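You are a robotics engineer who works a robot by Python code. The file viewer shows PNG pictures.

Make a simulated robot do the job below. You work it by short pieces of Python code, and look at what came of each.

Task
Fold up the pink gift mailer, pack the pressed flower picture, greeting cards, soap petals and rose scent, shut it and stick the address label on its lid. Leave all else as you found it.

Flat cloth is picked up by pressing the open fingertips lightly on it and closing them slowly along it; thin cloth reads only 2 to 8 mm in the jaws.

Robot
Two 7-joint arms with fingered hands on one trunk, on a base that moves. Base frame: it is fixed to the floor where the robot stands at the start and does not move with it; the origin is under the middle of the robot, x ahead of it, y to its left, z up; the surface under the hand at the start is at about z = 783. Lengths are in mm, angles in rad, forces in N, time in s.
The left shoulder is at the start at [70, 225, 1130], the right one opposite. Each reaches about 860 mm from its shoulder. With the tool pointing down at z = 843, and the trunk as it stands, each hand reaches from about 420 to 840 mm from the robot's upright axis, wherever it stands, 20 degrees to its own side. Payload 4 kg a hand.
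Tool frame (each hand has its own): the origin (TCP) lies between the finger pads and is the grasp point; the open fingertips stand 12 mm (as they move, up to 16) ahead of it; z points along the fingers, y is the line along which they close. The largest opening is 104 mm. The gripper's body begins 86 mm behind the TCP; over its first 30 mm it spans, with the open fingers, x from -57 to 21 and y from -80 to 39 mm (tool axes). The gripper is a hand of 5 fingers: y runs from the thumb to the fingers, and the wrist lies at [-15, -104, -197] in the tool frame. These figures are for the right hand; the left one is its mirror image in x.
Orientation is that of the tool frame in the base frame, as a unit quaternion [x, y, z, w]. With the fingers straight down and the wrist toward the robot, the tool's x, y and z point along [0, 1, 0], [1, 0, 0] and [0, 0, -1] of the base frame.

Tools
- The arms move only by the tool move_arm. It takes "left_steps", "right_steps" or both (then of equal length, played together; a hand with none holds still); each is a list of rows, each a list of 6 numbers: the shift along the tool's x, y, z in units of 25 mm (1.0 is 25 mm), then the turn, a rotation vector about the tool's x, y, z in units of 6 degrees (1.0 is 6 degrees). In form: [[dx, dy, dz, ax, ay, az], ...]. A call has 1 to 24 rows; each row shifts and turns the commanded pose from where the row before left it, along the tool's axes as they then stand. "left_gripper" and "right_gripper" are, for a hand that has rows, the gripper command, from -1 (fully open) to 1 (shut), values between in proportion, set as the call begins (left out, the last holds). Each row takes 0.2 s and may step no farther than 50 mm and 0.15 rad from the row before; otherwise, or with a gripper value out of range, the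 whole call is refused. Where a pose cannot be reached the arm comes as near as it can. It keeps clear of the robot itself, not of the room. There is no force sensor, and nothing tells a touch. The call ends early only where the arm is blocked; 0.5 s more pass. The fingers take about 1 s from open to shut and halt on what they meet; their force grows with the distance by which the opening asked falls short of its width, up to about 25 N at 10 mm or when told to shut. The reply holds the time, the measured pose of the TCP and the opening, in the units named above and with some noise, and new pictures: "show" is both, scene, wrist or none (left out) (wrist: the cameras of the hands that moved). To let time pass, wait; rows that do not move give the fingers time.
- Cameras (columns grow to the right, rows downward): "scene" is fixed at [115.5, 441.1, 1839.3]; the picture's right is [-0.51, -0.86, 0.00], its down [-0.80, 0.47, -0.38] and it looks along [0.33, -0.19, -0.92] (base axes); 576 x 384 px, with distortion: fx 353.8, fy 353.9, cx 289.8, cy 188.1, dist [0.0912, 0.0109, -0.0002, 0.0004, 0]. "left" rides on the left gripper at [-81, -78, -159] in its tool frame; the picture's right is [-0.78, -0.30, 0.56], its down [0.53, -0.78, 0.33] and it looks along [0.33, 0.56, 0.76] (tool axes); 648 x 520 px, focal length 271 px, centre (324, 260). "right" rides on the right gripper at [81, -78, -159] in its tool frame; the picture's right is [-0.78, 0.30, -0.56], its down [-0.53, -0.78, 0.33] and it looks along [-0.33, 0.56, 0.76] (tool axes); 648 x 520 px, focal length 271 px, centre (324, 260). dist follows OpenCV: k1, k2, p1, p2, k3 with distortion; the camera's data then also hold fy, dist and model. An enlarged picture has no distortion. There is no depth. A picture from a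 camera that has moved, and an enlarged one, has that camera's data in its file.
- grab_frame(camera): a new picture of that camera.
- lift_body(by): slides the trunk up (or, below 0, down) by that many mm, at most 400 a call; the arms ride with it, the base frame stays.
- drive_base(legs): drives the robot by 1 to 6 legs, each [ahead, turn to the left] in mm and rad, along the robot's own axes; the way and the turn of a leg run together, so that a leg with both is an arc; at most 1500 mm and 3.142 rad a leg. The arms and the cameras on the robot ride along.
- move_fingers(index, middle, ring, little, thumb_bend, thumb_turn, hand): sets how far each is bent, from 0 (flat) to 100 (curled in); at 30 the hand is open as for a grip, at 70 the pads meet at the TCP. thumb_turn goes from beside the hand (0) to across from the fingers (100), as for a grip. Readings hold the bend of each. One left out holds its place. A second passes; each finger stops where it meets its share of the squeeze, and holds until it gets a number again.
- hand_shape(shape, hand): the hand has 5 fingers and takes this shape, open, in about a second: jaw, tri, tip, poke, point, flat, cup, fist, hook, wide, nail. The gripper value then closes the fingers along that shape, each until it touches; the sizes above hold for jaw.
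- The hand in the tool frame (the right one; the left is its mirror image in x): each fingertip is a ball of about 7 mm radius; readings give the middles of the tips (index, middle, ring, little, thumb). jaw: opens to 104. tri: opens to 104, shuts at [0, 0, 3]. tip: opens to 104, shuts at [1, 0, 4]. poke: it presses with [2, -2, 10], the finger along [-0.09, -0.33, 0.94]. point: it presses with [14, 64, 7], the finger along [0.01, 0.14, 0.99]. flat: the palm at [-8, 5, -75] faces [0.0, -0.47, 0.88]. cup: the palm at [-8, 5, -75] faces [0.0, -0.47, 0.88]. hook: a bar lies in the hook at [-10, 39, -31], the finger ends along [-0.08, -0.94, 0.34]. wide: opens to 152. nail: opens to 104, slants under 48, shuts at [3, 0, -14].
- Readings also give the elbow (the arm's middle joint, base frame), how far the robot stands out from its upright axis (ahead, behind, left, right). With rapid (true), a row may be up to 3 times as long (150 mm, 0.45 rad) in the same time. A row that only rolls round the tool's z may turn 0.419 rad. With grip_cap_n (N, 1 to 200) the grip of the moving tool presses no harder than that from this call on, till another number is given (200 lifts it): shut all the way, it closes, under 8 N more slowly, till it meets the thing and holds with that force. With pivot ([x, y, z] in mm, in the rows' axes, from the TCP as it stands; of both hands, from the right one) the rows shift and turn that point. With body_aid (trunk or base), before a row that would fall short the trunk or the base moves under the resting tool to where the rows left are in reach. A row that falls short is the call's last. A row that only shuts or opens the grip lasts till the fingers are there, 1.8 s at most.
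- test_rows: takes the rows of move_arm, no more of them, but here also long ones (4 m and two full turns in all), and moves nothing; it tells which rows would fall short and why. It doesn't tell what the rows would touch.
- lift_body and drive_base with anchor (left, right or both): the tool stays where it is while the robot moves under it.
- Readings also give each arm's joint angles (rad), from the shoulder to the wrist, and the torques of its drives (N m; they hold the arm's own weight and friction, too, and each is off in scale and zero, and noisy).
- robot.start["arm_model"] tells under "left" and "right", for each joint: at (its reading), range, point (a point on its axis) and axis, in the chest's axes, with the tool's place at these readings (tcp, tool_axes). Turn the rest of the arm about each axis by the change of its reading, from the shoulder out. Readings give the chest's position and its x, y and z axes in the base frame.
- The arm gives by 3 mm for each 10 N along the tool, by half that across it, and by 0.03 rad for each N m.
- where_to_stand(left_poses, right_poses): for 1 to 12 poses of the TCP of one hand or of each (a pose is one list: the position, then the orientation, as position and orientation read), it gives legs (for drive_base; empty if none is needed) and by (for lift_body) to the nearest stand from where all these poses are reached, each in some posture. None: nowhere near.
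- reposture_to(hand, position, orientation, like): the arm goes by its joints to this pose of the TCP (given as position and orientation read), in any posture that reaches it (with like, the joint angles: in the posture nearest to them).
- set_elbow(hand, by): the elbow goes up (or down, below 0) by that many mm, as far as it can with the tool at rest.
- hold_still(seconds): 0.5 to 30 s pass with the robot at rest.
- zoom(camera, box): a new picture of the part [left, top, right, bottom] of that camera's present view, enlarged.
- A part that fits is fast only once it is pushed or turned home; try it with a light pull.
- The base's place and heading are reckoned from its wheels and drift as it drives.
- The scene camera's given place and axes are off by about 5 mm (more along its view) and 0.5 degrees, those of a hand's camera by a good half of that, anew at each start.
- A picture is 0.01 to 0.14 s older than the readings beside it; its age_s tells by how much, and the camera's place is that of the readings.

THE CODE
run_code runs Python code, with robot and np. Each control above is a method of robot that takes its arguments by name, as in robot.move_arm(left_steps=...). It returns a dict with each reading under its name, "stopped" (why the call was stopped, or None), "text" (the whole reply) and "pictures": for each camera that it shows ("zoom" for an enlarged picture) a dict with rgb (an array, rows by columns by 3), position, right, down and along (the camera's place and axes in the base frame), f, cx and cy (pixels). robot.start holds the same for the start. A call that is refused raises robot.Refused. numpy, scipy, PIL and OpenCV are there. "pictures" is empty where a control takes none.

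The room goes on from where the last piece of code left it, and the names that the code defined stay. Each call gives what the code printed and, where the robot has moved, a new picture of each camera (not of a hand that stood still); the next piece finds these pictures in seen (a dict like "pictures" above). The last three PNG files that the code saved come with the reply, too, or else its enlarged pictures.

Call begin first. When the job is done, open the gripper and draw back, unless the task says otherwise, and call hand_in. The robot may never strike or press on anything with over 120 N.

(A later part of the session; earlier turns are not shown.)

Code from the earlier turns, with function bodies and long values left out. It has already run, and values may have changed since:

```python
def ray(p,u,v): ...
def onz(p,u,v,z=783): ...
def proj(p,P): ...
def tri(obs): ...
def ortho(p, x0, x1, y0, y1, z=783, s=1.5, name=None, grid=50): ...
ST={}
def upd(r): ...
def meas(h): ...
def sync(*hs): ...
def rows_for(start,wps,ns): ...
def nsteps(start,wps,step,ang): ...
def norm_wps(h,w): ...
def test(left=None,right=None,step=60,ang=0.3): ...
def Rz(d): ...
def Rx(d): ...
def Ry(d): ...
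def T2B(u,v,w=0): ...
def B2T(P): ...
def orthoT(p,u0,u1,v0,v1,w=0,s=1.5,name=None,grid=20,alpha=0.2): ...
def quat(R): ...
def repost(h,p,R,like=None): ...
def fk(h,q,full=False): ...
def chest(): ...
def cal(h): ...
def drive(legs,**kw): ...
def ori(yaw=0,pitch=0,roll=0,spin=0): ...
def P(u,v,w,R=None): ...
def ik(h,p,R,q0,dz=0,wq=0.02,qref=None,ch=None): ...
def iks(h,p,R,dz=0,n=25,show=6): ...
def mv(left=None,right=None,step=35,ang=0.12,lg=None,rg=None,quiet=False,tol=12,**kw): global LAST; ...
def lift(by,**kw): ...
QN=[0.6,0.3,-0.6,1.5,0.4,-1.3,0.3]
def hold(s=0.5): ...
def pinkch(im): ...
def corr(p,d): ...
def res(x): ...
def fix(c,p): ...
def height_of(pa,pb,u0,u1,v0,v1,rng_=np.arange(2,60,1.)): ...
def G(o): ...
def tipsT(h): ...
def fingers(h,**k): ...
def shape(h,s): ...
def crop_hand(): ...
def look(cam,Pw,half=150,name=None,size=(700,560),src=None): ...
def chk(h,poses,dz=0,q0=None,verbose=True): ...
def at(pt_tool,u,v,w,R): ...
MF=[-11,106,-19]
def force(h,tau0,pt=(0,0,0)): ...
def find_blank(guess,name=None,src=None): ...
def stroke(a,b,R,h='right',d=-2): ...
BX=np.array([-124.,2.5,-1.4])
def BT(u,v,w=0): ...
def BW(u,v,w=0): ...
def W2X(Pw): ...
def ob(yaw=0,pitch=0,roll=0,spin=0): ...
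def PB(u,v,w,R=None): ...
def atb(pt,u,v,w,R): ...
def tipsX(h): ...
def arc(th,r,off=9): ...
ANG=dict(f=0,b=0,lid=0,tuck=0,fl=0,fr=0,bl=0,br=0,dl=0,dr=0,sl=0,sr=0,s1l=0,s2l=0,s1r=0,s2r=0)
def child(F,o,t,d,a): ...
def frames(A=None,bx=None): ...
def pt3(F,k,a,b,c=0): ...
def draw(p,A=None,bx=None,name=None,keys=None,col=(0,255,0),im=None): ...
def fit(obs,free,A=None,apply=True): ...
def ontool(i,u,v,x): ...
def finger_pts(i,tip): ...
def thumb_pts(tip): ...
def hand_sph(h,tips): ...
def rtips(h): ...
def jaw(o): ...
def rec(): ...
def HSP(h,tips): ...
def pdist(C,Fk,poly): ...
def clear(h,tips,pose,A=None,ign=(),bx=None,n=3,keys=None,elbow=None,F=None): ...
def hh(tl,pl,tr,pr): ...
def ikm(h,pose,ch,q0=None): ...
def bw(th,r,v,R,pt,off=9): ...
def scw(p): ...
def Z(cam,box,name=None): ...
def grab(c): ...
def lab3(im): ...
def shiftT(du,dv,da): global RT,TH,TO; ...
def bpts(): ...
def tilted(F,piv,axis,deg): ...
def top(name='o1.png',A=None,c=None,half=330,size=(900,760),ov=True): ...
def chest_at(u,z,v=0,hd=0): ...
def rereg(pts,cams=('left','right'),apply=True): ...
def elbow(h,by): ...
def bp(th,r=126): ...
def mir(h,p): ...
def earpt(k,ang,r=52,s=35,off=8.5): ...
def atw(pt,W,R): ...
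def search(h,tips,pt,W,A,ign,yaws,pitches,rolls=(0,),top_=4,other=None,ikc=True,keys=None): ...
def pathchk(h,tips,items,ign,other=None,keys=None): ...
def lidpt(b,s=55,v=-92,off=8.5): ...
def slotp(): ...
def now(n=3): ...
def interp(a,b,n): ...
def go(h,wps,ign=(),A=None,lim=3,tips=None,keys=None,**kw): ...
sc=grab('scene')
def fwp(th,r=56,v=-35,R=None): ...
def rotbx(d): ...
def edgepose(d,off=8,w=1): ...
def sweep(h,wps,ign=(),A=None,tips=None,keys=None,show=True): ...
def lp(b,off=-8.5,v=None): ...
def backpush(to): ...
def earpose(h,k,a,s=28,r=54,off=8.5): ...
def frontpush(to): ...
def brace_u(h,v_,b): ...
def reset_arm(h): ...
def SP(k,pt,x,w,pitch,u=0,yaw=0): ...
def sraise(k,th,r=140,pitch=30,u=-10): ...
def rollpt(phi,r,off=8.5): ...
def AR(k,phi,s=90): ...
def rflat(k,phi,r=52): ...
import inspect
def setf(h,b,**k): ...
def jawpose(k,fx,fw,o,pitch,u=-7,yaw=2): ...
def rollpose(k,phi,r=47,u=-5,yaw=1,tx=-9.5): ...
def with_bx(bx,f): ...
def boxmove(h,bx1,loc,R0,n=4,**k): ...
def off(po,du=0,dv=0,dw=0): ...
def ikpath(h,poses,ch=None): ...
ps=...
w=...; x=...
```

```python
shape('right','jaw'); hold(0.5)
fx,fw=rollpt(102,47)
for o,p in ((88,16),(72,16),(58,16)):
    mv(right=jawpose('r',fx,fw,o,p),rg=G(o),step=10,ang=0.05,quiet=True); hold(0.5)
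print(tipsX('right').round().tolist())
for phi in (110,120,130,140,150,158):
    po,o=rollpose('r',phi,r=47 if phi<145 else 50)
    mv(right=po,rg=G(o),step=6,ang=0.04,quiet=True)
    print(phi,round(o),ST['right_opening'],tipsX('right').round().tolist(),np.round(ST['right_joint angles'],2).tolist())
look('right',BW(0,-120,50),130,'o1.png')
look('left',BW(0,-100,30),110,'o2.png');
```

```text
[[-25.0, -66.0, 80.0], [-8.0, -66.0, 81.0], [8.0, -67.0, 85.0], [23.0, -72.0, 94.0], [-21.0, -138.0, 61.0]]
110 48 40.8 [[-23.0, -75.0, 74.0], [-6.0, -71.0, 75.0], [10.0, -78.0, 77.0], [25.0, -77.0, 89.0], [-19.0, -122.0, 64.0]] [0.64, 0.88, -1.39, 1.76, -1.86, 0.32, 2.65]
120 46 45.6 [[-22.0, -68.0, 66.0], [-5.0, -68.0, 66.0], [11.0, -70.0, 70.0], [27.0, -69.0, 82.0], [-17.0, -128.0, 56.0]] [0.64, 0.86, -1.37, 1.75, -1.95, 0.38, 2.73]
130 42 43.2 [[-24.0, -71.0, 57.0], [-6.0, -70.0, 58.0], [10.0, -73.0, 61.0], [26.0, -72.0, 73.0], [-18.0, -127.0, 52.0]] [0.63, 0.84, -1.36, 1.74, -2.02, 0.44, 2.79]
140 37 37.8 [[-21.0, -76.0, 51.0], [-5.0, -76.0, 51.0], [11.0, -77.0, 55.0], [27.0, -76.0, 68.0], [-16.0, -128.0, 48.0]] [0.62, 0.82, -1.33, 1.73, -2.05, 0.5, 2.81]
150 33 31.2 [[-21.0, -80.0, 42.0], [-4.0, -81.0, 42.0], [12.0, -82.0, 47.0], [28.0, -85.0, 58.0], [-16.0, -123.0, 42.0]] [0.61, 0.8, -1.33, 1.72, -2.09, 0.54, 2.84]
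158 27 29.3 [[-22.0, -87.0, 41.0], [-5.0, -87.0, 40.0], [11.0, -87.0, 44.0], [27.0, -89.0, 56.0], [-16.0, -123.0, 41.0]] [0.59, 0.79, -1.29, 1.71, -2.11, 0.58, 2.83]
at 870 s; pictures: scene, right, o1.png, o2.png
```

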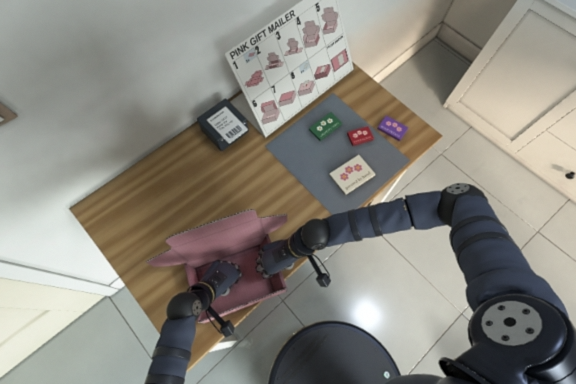

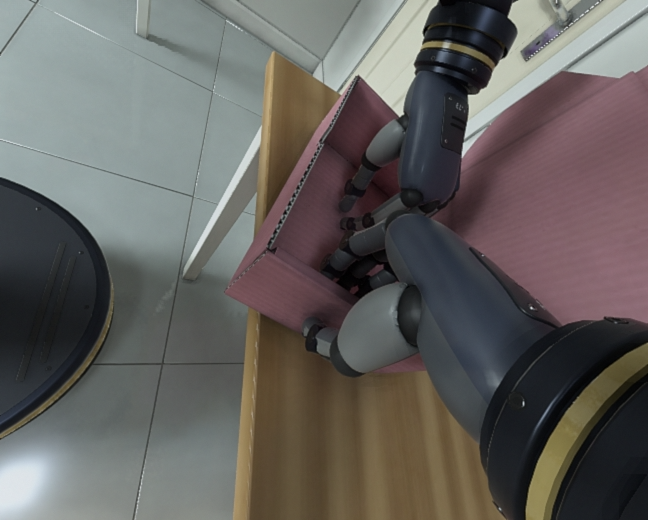

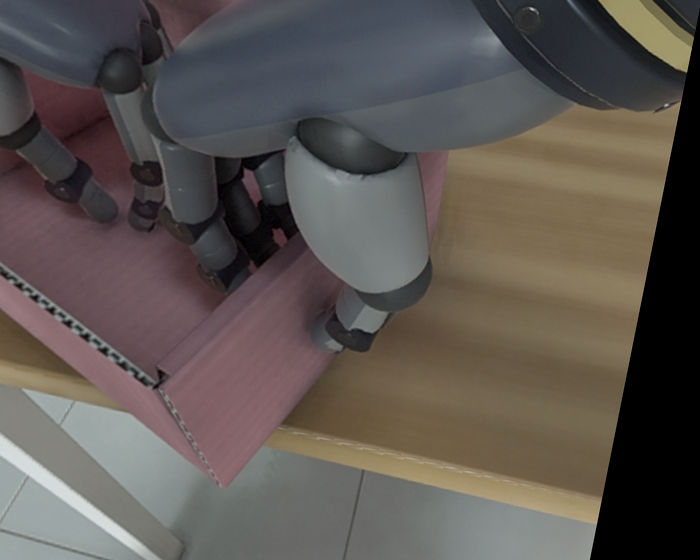

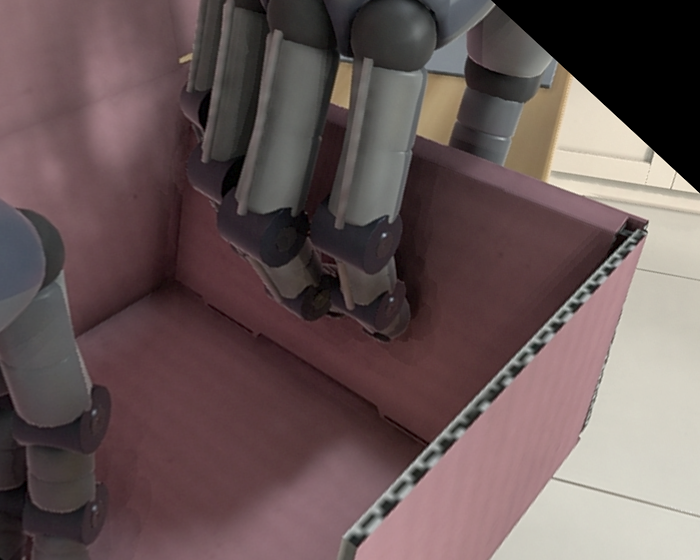

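```python
for x,w,o in ((10.5,42,16),(7,43,8),(4.5,43,0)):
    mv(right=SP('r',(0,0,0),x,w,0,u=-16,yaw=1),rg=G(o),step=3,ang=0.04,quiet=True); hold(0.5)
    print(o,ST['right_opening'],tipsX('right').round().tolist())
look('left',BW(0,-100,30),110,'o1.png')
mv(right=SP('r',(0,0,0),8,42,0,u=-14,yaw=1),rg=G(27),step=4,ang=0.04,quiet=True); hold(0.5)
mv(right=SP('r',(0,0,0),10.5,30,0,u=-12,yaw=1),rg=G(33),step=5,ang=0.04,quiet=True)
mv(right=SP('r',(0,0,0),11.5,19,0,u=-10,yaw=1),step=5,ang=0.04)
print(ST['right_opening'],tipsX('right').round().tolist())
look('left',BW(0,-100,30),110,'o2.png');
```

```text
16 20.0 [[-22.0, -90.0, 39.0], [-6.0, -90.0, 39.0], [10.0, -90.0, 42.0], [26.0, -93.0, 55.0], [-17.0, -122.0, 41.0]]
8 18.3 [[-22.0, -91.0, 39.0], [-6.0, -91.0, 39.0], [12.0, -92.0, 44.0], [27.0, -95.0, 55.0], [-16.0, -123.0, 40.0]]
0 18.3 [[-21.0, -92.0, 39.0], [-5.0, -92.0, 39.0], [12.0, -93.0, 44.0], [27.0, -96.0, 55.0], [-16.0, -123.0, 42.0]]
right T [-156.6  -63.4   18.4] err [-0.8  0.6 -0.6] ang 0.2 open 35.5 q [0.58, 0.74, -1.3, 1.62, -2.08, 0.57, 2.77]
35.5 [[-17.0, -81.0, 14.0], [-0.0, -81.0, 13.0], [18.0, -82.0, 19.0], [32.0, -81.0, 30.0], [-11.0, -130.0, 16.0]]
at 878 s; pictures: scene, right, o1.png, o2.png
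```

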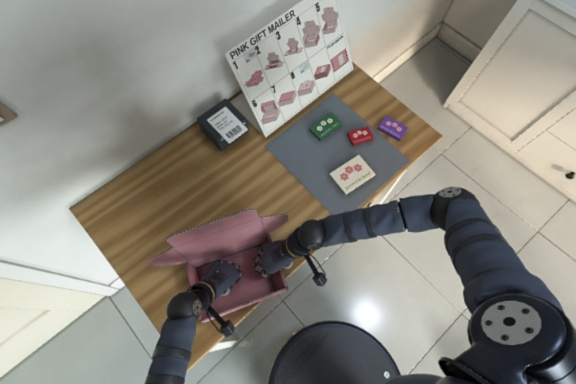

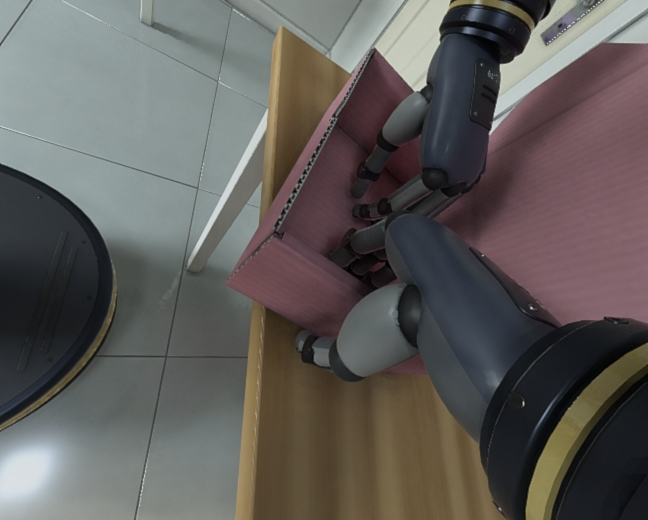

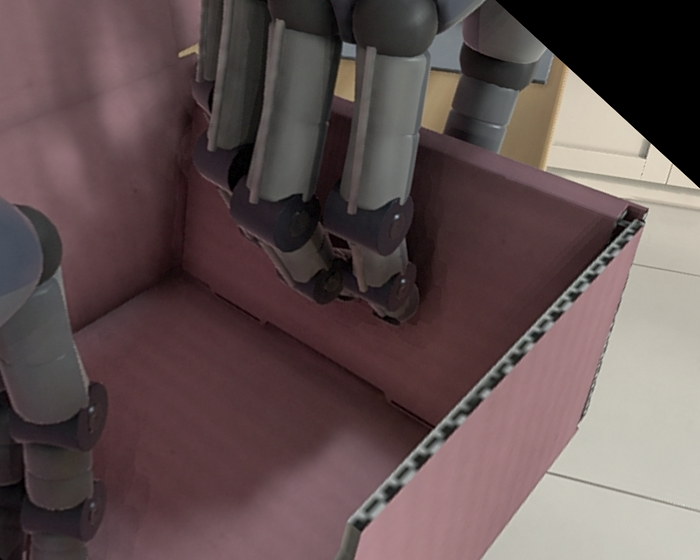

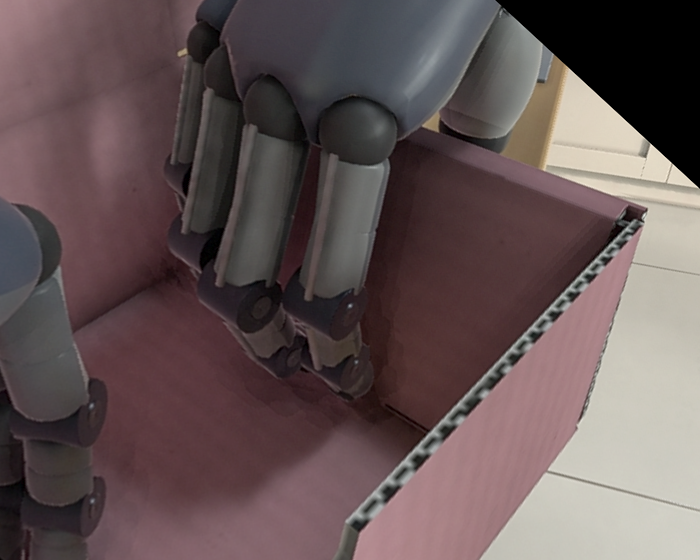

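```python
for x,w,o in ((9.5,20,18),(7.5,20,8),(6,20,0)):
    mv(right=SP('r',(0,0,0),x,w,0,u=-10,yaw=1),rg=G(o),step=3,ang=0.04,grip_cap_n=200,quiet=True); hold(0.5)
    print(o,ST['right_opening'],tipsX('right').round().tolist())
hold(0.7); print(ST['right_opening'],tipsX('right').round().tolist())
look('left',BW(0,-100,30),110,'o2.png');
```

```text
18 23.8 [[-16.0, -93.0, 16.0], [1.0, -92.0, 16.0], [16.0, -92.0, 19.0], [32.0, -92.0, 31.0], [-11.0, -124.0, 18.0]]
8 12.3 [[-16.0, -101.0, 17.0], [-2.0, -101.0, 15.0], [17.0, -100.0, 19.0], [31.0, -100.0, 31.0], [-12.0, -119.0, 18.0]]
0 9.8 [[-17.0, -101.0, 15.0], [0.0, -101.0, 17.0], [16.0, -101.0, 21.0], [32.0, -101.0, 31.0], [-11.0, -120.0, 18.0]]
9.8 [[-17.0, -102.0, 15.0], [0.0, -102.0, 17.0], [16.0, -101.0, 21.0], [32.0, -102.0, 31.0], [-11.0, -121.0, 18.0]]
at 883 s; pictures: scene, right, o2.png
```

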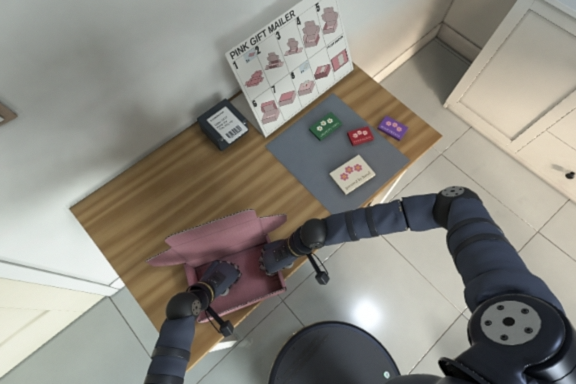

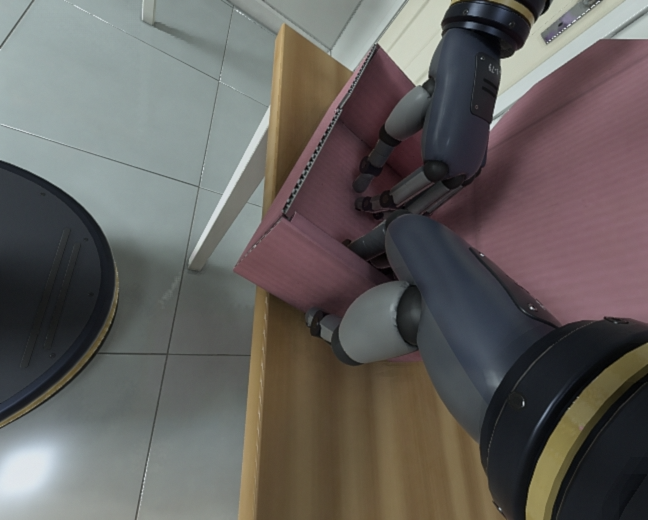

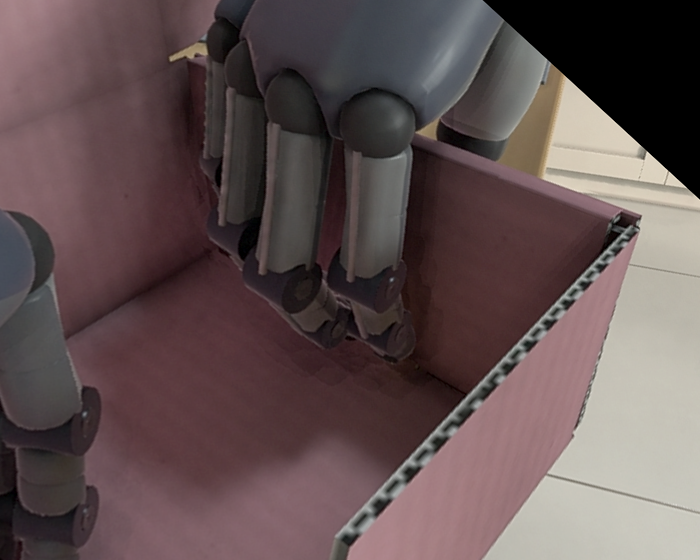

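```python
mv(right=SP('r',(0,0,0),7,21,0,u=-10,yaw=1),rg=G(34),step=3); hold(0.6)
mv(right=[SP('r',(0,0,0),7,60,0,u=-10,yaw=1),SP('r',(0,0,0),0,105,8,u=-14,yaw=1)],step=15)
ANG.update(AR('r',180))
look('left',BW(0,-110,3),70,'o1.png',size=(900,600))
look('left',BW(0,-100,30),110,'o2.png');
```

```text
right T [-158.2  -68.6   20.5] err [-0.8 -0.4 -0.5] ang 0.2 open 34.4 q [0.58, 0.76, -1.3, 1.63, -2.07, 0.57, 2.76]
right T [-164.6  -73.1  105.7] err [-0.8  0.2  0.7] ang 0.3 open 34.2 q [0.59, 0.94, -1.23, 1.89, -1.97, 0.55, 2.77]
at 887 s; pictures: scene, right, o1.png, o2.png
```

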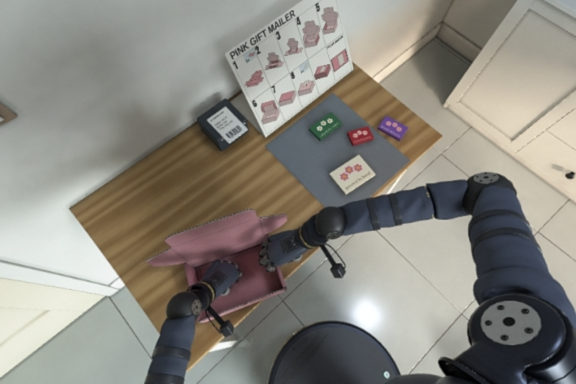

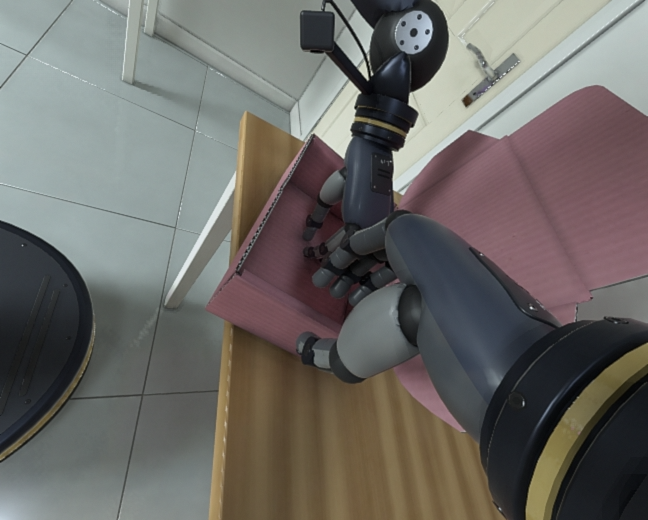

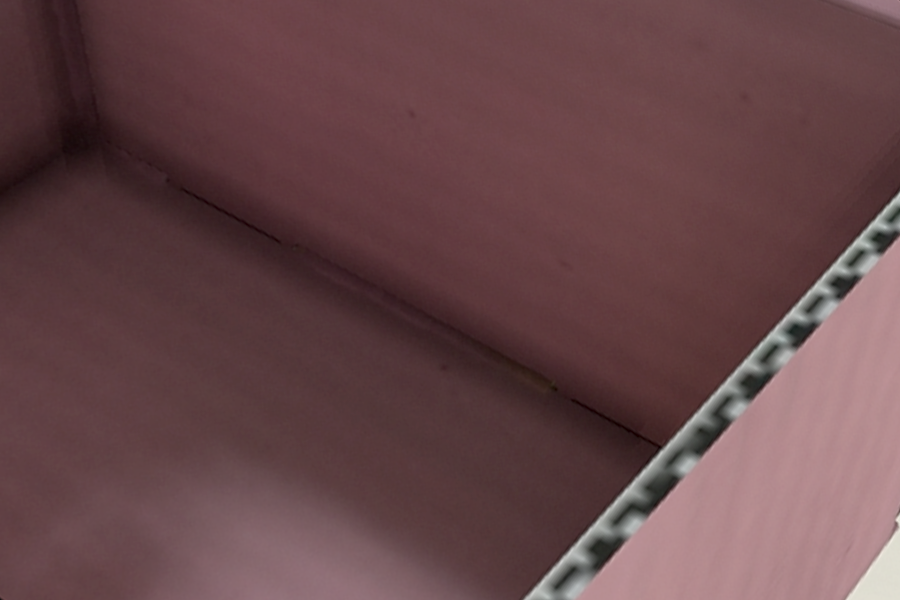

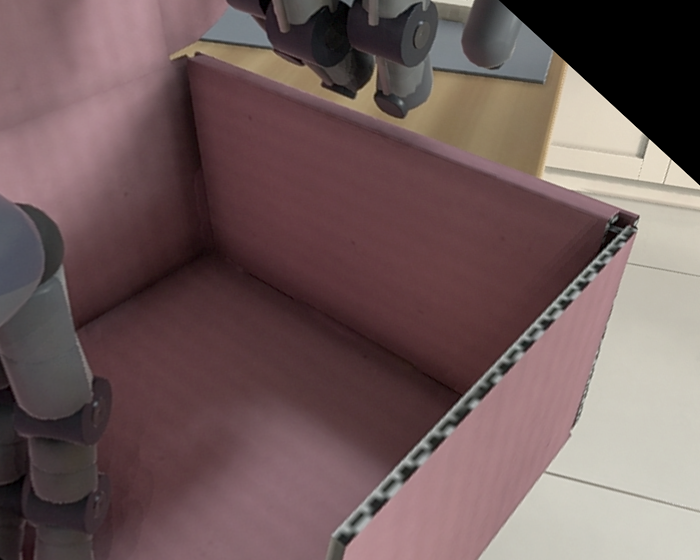

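```python
mv(left=[PB(-5,25,30,ob(-55,0)),PB(-15,40,110,ob(-65,0)),SP('l',(0,0,0),3,112,0,u=-10)],step=15)
VT=top('o1.png',half=260,ov=False)
top('o2.png',half=260)
for h,k in (('left','l'),('right','r')):
    print(h)
    ikpath(h,[with_bx(np.array(b),lambda: SP(k,(0,0,0),3,52,0,u=-10)) for b in (BX.copy(),[-85,34,-14],[-60,36,-7],[-40,38,0])])
```

```text
left T [-72.  142.3 114.5] err [ 1.8 -0.5  2.5] ang 0.0 open 5.7 q [0.92, 0.42, -1.16, 1.13, 1.64, -1.32, -1.49]
left
[0.86, 0.34, -1.17, 0.93, 1.63, -1.26, -1.65] 0.0 0.74
[0.84, 0.37, -1.15, 0.97, 1.63, -1.19, -1.54] 0.0 0.78
[0.83, 0.39, -1.13, 0.98, 1.61, -1.12, -1.45] 0.0 0.79
[0.81, 0.41, -1.13, 1.02, 1.59, -1.05, -1.33] 0.0 0.81
right
[0.61, 0.81, -1.28, 1.73, -2.07, 0.64, 2.79] 0.0 0.21
[0.68, 0.74, -1.25, 1.56, -1.79, 0.71, 2.42] 0.0 0.58
[0.73, 0.64, -1.2, 1.35, -1.61, 0.84, 2.12] 0.0 0.88
[0.8, 0.53, -1.17, 1.12, -1.5, 0.98, 1.87] 0.0 0.93
at 891 s; pictures: scene, left, o1.png, o2.png
```

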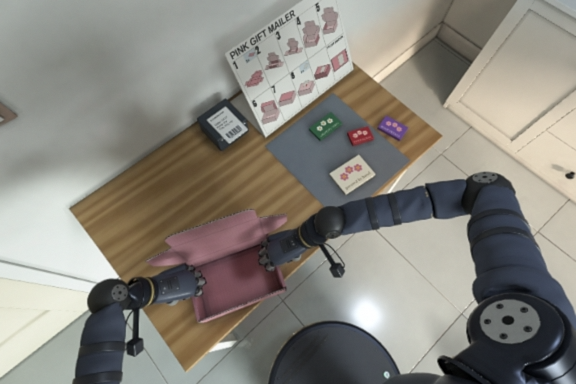

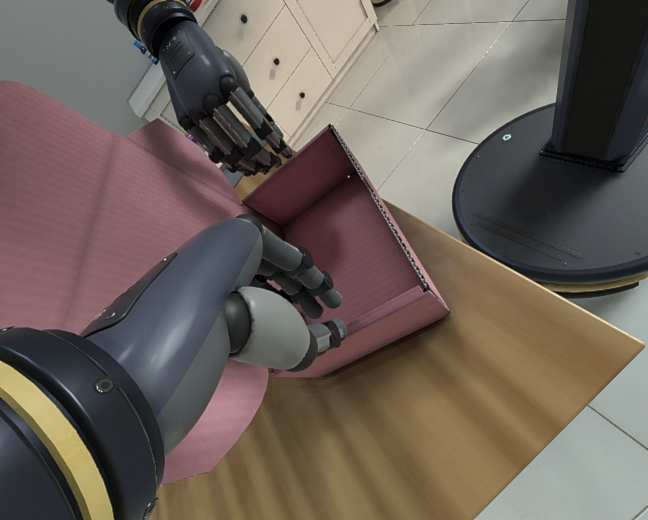

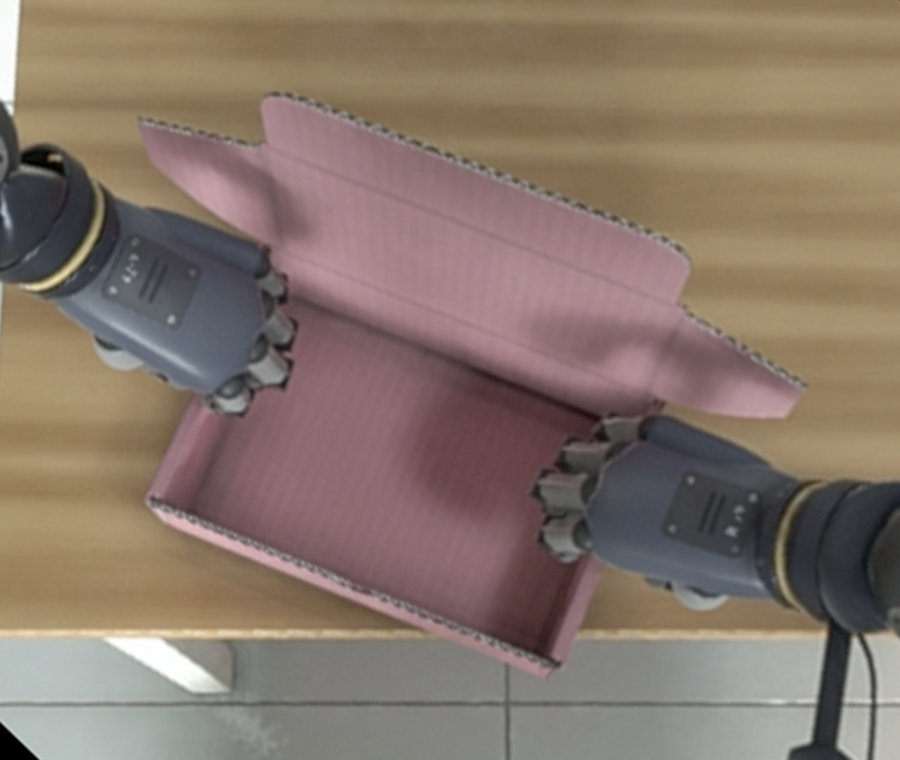

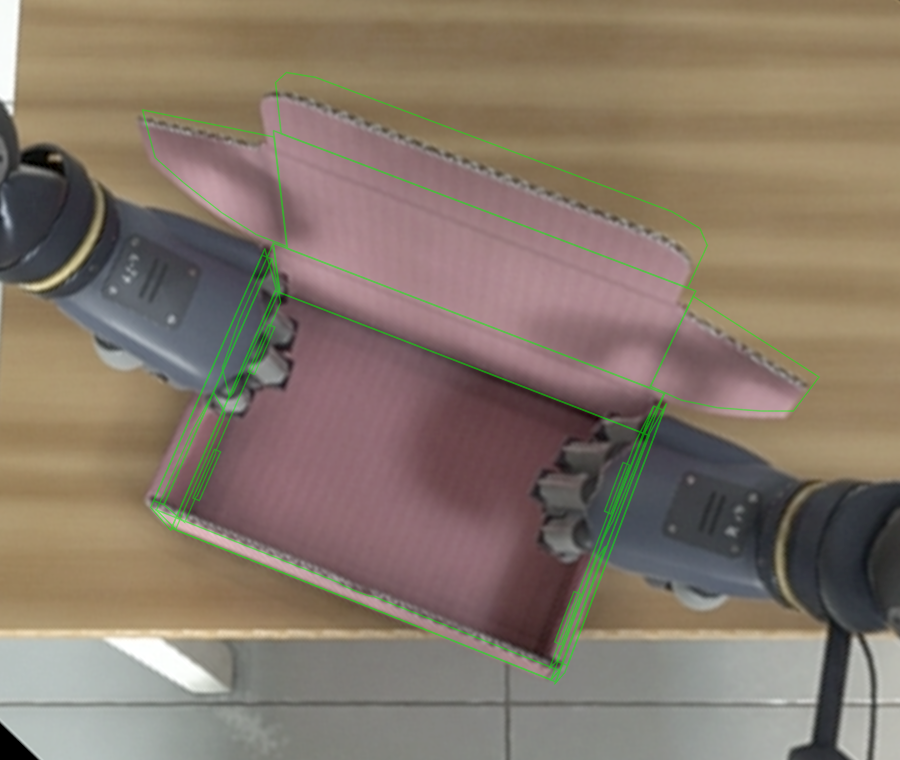

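```python
fit([(VT,170,524,'base',-77.5,119),(VT,549,678,'base',-77.5,-119),(VT,146,498,'sl',78,-78),(VT,265,145,'lid',150,107),(VT,680,304,'lid',150,-107),(VT,138,120,'dl',70.5,122),(VT,808,386,'dr',70.5,122)],['U','V','Y','b','dl','dr'])
def both(x,w,u=-10): return dict(left=SP('l',(0,0,0),x,w,0,u=u),right=SP('r',(0,0,0),x,w,0,u=u))
mv(**both(3,108),lg=G(36),rg=G(36)); hold(0.5)
mv(**both(3,54),step=15)
mv(**both(3,54),lg=1,rg=1,grip_cap_n=10); hold(1.0); print(ST['left_opening'],ST['right_opening'],tipsX('left').round().tolist(),tipsX('right').round().tolist())
path=[(BX.copy(),60),([-85,35,-14],60),([-60,37,-7],60),([-40,38,0],60),([-40,38,0],54)]
L=[with_bx(np.array(b,float),lambda: both(3,w)) for b,w in path]
mv(left=[l['left'] for l in L],right=[l['right'] for l in L],step=8,ang=0.04); BX[:]=[-40,38,0]
top('o1.png',half=260);
```

```text
{'U': -104.0, 'V': 33.3, 'Y': -22.0, 'b': 88.3, 'dl': 1.9, 'dr': 4.2} res [-3.2 -2.1  2.4  0.4  1.2  1.7 -2.7 -2.3  4.5  2.4 -4.8 -2.2  2.4  1.1]
left T [-69.2 142.2 110.8] err [ 0.8 -2.   2.8] ang 0.2 open 35.0 q [0.92, 0.4, -1.16, 1.09, 1.64, -1.32, -1.52]
right T [-158.1  -69.   107.3] err [-1.5  1.  -0.7] ang 0.4 open 35.9 q [0.65, 0.87, -1.23, 1.88, -2.08, 0.74, 2.9]
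left T [-70.2 143.1  54.7] err [-0.1 -1.1  0.7] ang 0.2 open 35.0 q [0.88, 0.33, -1.2, 0.91, 1.66, -1.26, -1.66]
right T [-159.3  -70.6   52.4] err [-2.7 -0.6 -1.6] ang 0.3 open 35.9 q [0.61, 0.81, -1.27, 1.74, -2.08, 0.64, 2.82]
left T [-71.  142.9  55.6] err [-1.  -1.3  1.6] ang 0.4 open 2.0 q [0.88, 0.33, -1.2, 0.92, 1.66, -1.26, -1.66]
right T [-158.6  -68.7   54.3] err [-2.1  1.3  0.3] ang 0.2 open 6.4 q [0.61, 0.81, -1.27, 1.74, -2.08, 0.64, 2.81]
2.0 6.3 [[-17.0, 106.0, 51.0], [0.0, 105.0, 51.0], [17.0, 106.0, 56.0], [31.0, 107.0, 66.0], [-10.0, 126.0, 52.0]] [[-18.0, -106.0, 50.0], [-2.0, -105.0, 51.0], [14.0, -106.0, 55.0], [31.0, -106.0, 67.0], [-13.0, -124.0, 51.0]]
left T [-49.6 153.   56.3] err [ 0.4 -0.5  2.3] ang 0.4 open 2.3 q [0.82, 0.41, -1.14, 1.03, 1.6, -1.05, -1.33]
right T [-50.1 -76.7  52.4] err [-0.1  0.8 -1.6] ang 0.4 open 6.4 q [0.84, 0.54, -1.24, 1.12, -1.45, 0.96, 1.86]
at 901 s; pictures: scene, right, left, o1.png
```

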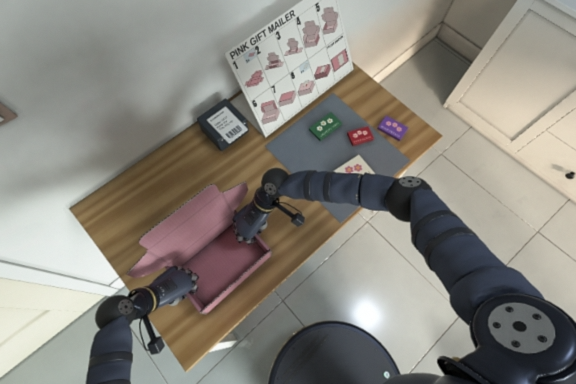

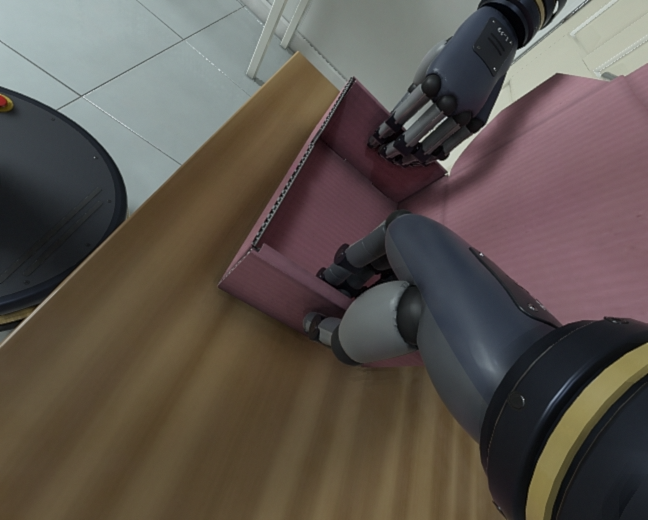

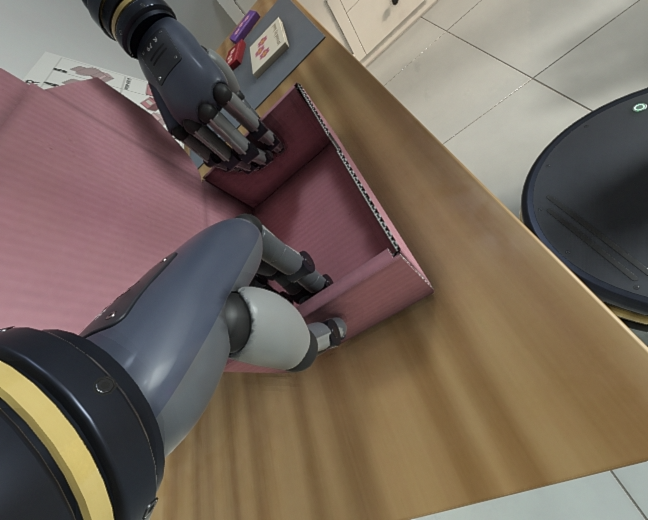

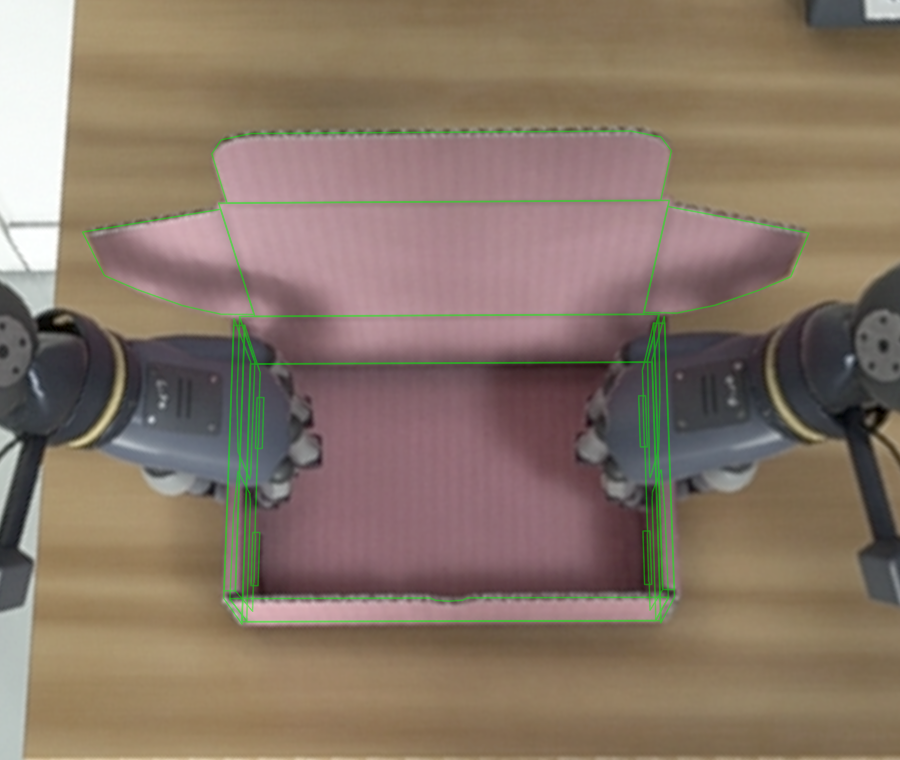

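```python
mv(**both(3,53),lg=G(40),rg=G(40),grip_cap_n=200,quiet=True); hold(0.6)
mv(**both(3,115),step=20,quiet=True)
mv(left=P(-140,260,170,ori(-55,5)),right=P(-140,-190,170,ori(55,5)))
lift(-130,anchor='both')
reset_arm('right')
sc=Z('scene',[250,60,450,240],'zs.png')
orthoT(sc,-200,200,-760,-280,w=16,s=2,name='o1.png');
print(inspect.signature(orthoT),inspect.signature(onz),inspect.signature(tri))
```

```text
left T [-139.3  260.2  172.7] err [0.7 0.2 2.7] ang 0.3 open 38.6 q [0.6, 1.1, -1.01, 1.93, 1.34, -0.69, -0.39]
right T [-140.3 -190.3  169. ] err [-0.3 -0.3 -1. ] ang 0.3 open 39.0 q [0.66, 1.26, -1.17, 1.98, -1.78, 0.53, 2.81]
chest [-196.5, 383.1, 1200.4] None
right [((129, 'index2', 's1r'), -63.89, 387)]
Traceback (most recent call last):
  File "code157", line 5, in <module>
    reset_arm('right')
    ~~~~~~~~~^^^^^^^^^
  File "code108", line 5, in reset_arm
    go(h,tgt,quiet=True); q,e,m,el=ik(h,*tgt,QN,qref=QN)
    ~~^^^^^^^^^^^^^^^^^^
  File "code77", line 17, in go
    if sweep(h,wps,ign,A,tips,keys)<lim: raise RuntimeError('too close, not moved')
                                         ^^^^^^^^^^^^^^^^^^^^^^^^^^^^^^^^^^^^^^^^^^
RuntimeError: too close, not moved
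at 908 s; pictures: scene, right, left
```

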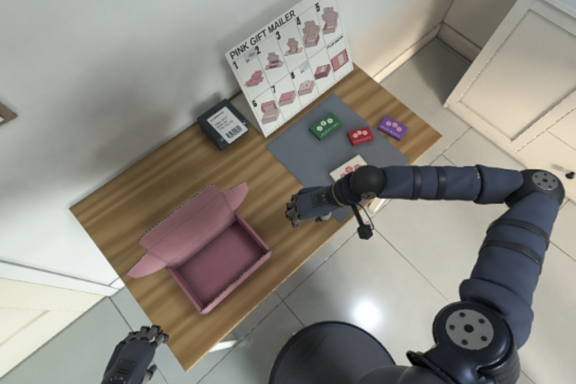

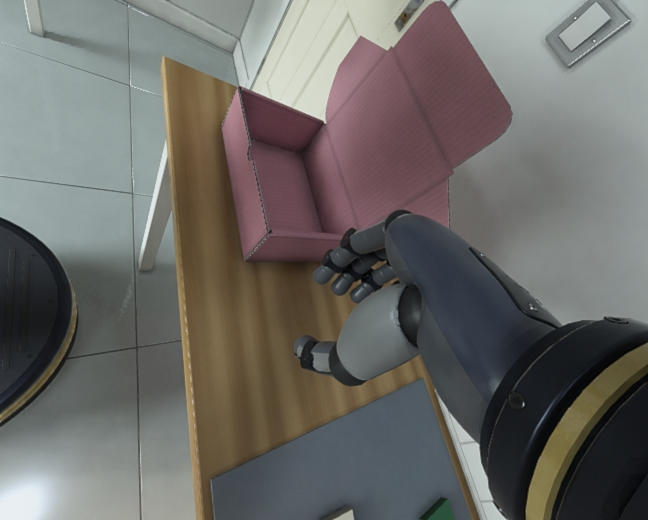

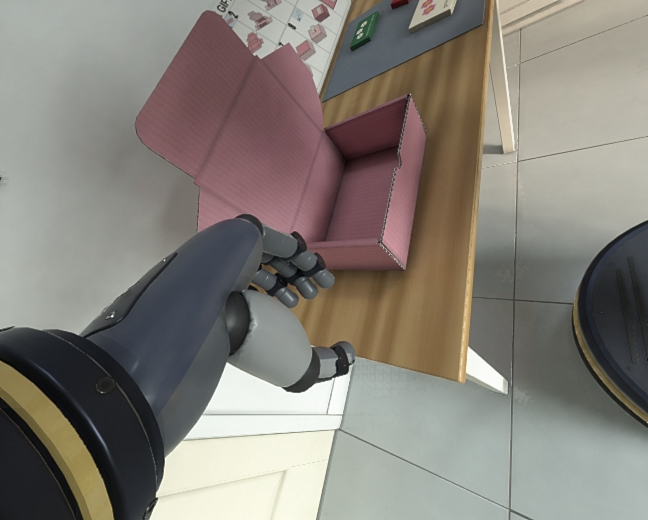

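```python
go('right',[P(-220,-330,200,ori(60,25))])
tgt=P(-220,-502,200,ori(-15,18)); q,e,m,el=ik('right',*tgt,QN,qref=QN); print(q,e,m)
repost('right',*tgt,like=q); hold(); sync('right')
sc=Z('scene',[250,60,450,240],'zs.png')
orthoT(sc,-200,200,-760,-280,w=16,s=2,name='o1.png');
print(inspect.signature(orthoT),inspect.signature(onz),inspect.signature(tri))
```

```text
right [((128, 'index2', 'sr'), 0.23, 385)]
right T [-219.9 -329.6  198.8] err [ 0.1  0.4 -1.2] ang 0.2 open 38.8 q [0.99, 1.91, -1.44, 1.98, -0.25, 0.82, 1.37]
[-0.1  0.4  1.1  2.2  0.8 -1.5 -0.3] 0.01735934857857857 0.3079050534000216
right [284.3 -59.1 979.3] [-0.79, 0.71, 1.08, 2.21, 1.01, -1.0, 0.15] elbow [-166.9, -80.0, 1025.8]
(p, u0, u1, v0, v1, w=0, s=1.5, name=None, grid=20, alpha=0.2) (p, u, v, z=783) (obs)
at 916 s; pictures: scene, right, zs.png, o1.png
```

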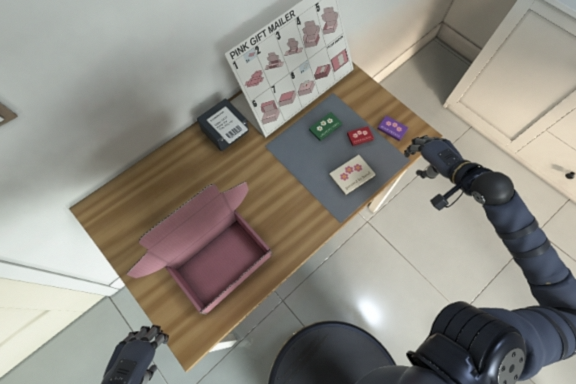

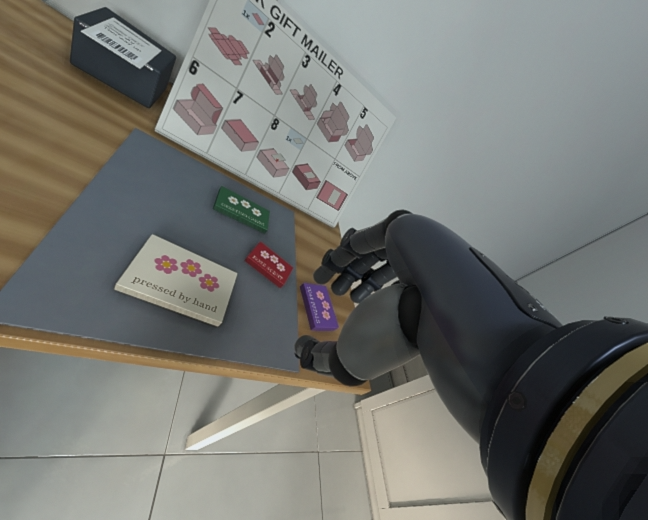

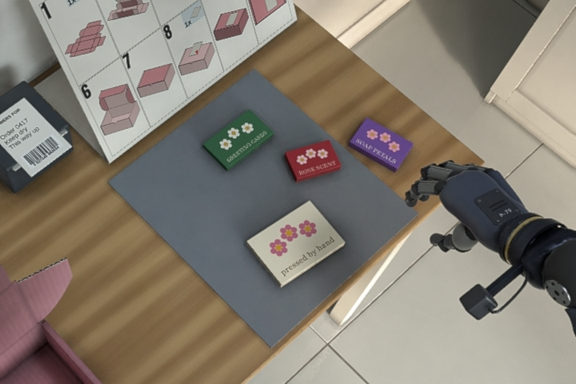

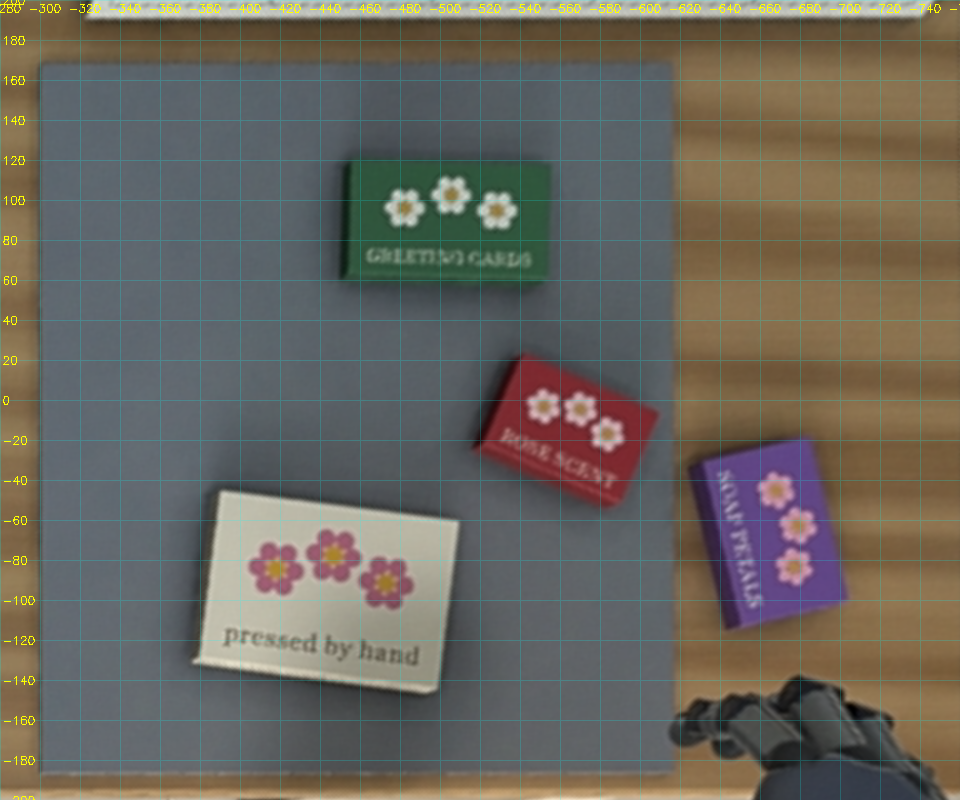

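```python
shape('right','tri')
tgt=P(-150,-470,120,ori(-7,0))
ikpath('right',[tgt,P(-95,-445,15,ori(-7,0))])
for po in (tgt,P(-95,-445,15,ori(-7,0)),P(91,-505,15,ori(-1.5,0)),P(-66,-667,14,ori(-77,0)),P(-15,-566,15,ori(-22,0)),PB(4,36,15,ob(90,0)),PB(4,36,130,ob(90,0)),PB(8,-48,15,ob(0,0))):
    r=ikm('right',po,chest()); print(B2T(po[0]).round(),round(r[0],2),np.round(r[1],2).tolist(),B2T(r[2]).round())
print(B2T(ST['right_elbow']))
```

```text
[-0.64, 1.12, 0.62, 1.94, 1.04, -1.01, 0.29] 0.0 0.51
[-0.16, 0.92, 0.11, 1.69, 0.79, -0.94, 0.23] 0.0 0.82
[-150. -470.  120.] 0.57 [-0.17, 0.7, 0.62, 1.94, 0.81, -1.44, -0.05] [-526. -409.  178.]
[ -95. -445.   15.] 0.82 [-0.16, 0.97, 0.07, 1.69, 0.8, -0.9, 0.28] [-510. -460.  236.]
[  91. -505.   15.] 0.43 [0.89, 0.63, -0.13, 0.47, 0.83, -0.88, -0.58] [-282. -371.  269.]
[ -66. -667.   14.] 0.83 [0.49, 0.79, 0.07, 0.89, 0.12, -1.18, 0.98] [-375. -418.  227.]
[ -15. -566.   15.] 1.05 [0.35, 0.91, -0.11, 1.09, 0.8, -0.89, 0.14] [-411. -442.  236.]
[-36.  74.  15.] 0.52 [0.73, 0.12, -0.7, 1.18, 1.05, -1.33, -0.97] [-278. -203.  187.]
[-36.  74. 130.] 0.5 [0.87, 0.16, -0.69, 1.37, 1.13, -1.51, -0.76] [-248. -215.  222.]
[-32. -10.  15.] 0.5 [0.37, 0.1, -0.58, 1.68, -0.08, -1.41, 0.63] [-373. -204.  121.]
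[-664.8 -420.9  245.6]
at 916 s; pictures: scene, right
```

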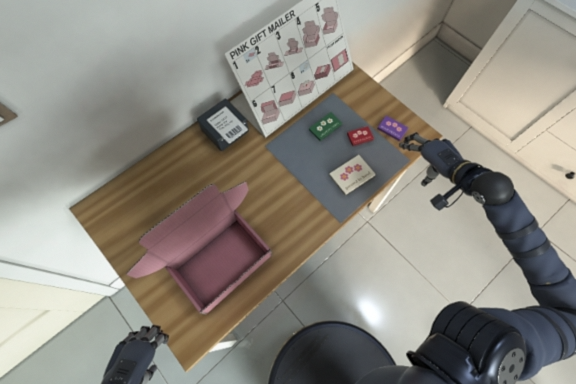

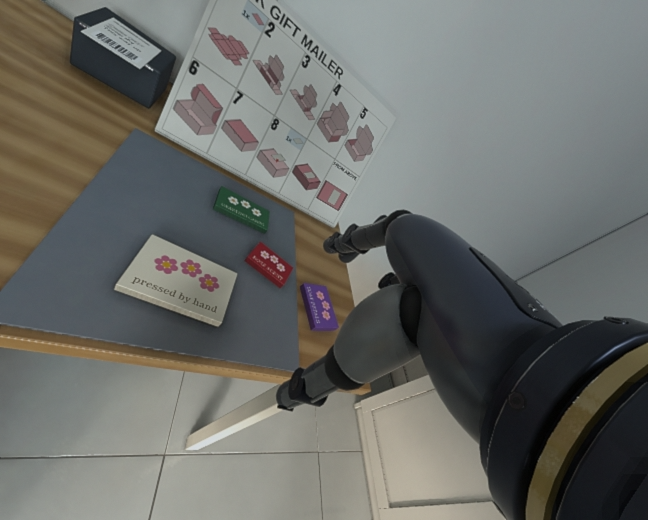

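```python
go('right',[P(-130,-560,130,ori(-7,0))])
p=grab('right'); PR1=p
orthoT(p,-200,200,-760,-280,w=16,s=2,name='o1.png');
```

```text
right [((118, 'index2', 'table'), 0.37, 630)]
right T [-130.7 -561.9  128.8] err [-0.7 -1.9 -1.2] ang 0.4 open 97.4 q [-0.6, 1.24, 0.62, 1.59, 1.31, -0.93, -0.02]
at 920 s; pictures: scene, right, o1.png
```

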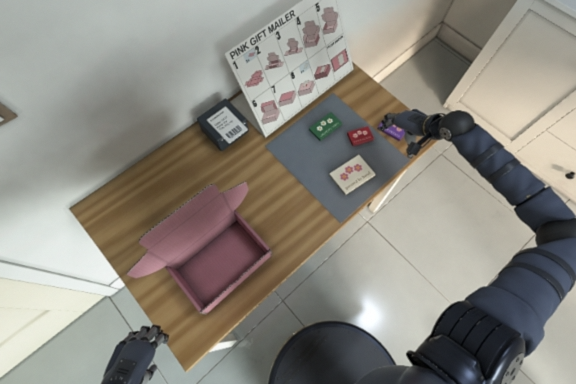

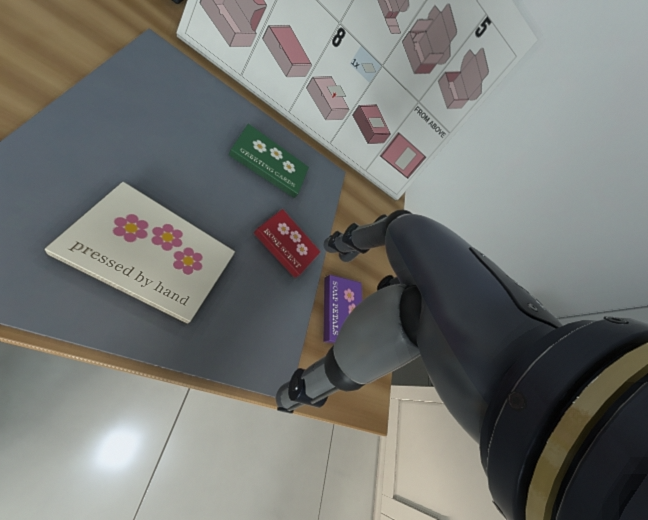

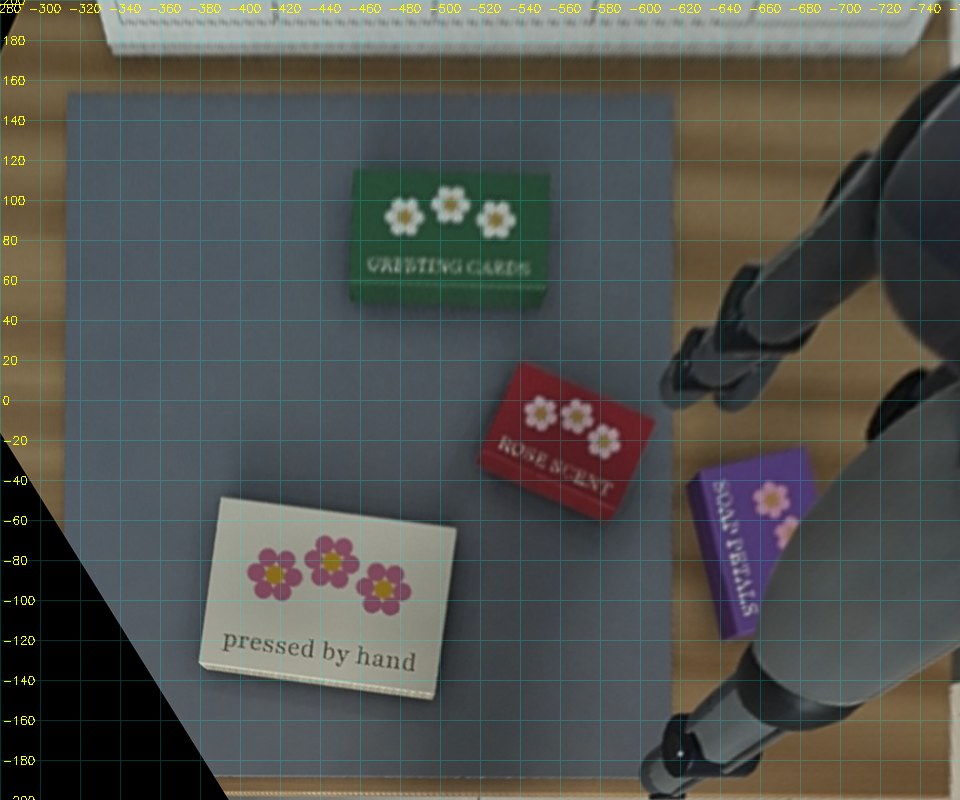

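```python
Rp=ori(-7.4,0)
go('right',[P(-97.5,-443.7,70,Rp)],rg=-1); hold(0.5); print(ST['right_opening'],ST['right_fingertips'])
mv(right=P(-97.5,-443.7,32,Rp),step=15); hold(0.5)
print(tipsT('right').round().tolist())
p=grab('right'); look('right',T2B(-97,-444,15),100,'o1.png');
look('scene',T2B(-97,-444,15),120,'o2.png');
```

```text
right [((59, 'index2', 'table'), 0.56, 546)]
right T [ -96.9 -445.4   69.8] err [ 0.6 -1.7 -0.2] ang 0.4 open 97.4 q [-0.26, 1.33, -0.01, 1.79, 0.94, -0.78, 0.56]
97.4 [[7.5, 57.1, 4.1], [-8.3, 58.9, 2.9], [-23.7, -6.7, -55.4], [-36.4, -8.4, -61.5], [0.1, -60.1, 1.5]]
right T [ -96.7 -443.8   32.9] err [ 0.8 -0.1  0.9] ang 0.4 open 97.4 q [-0.18, 1.23, -0.11, 1.73, 0.88, -0.76, 0.52]
[[-39.0, -444.0, 29.0], [-40.0, -460.0, 30.0], [-107.0, -467.0, 88.0], [-110.0, -479.0, 94.0], [-156.0, -436.0, 31.0]]
at 927 s; pictures: scene, right, o1.png, o2.png
```

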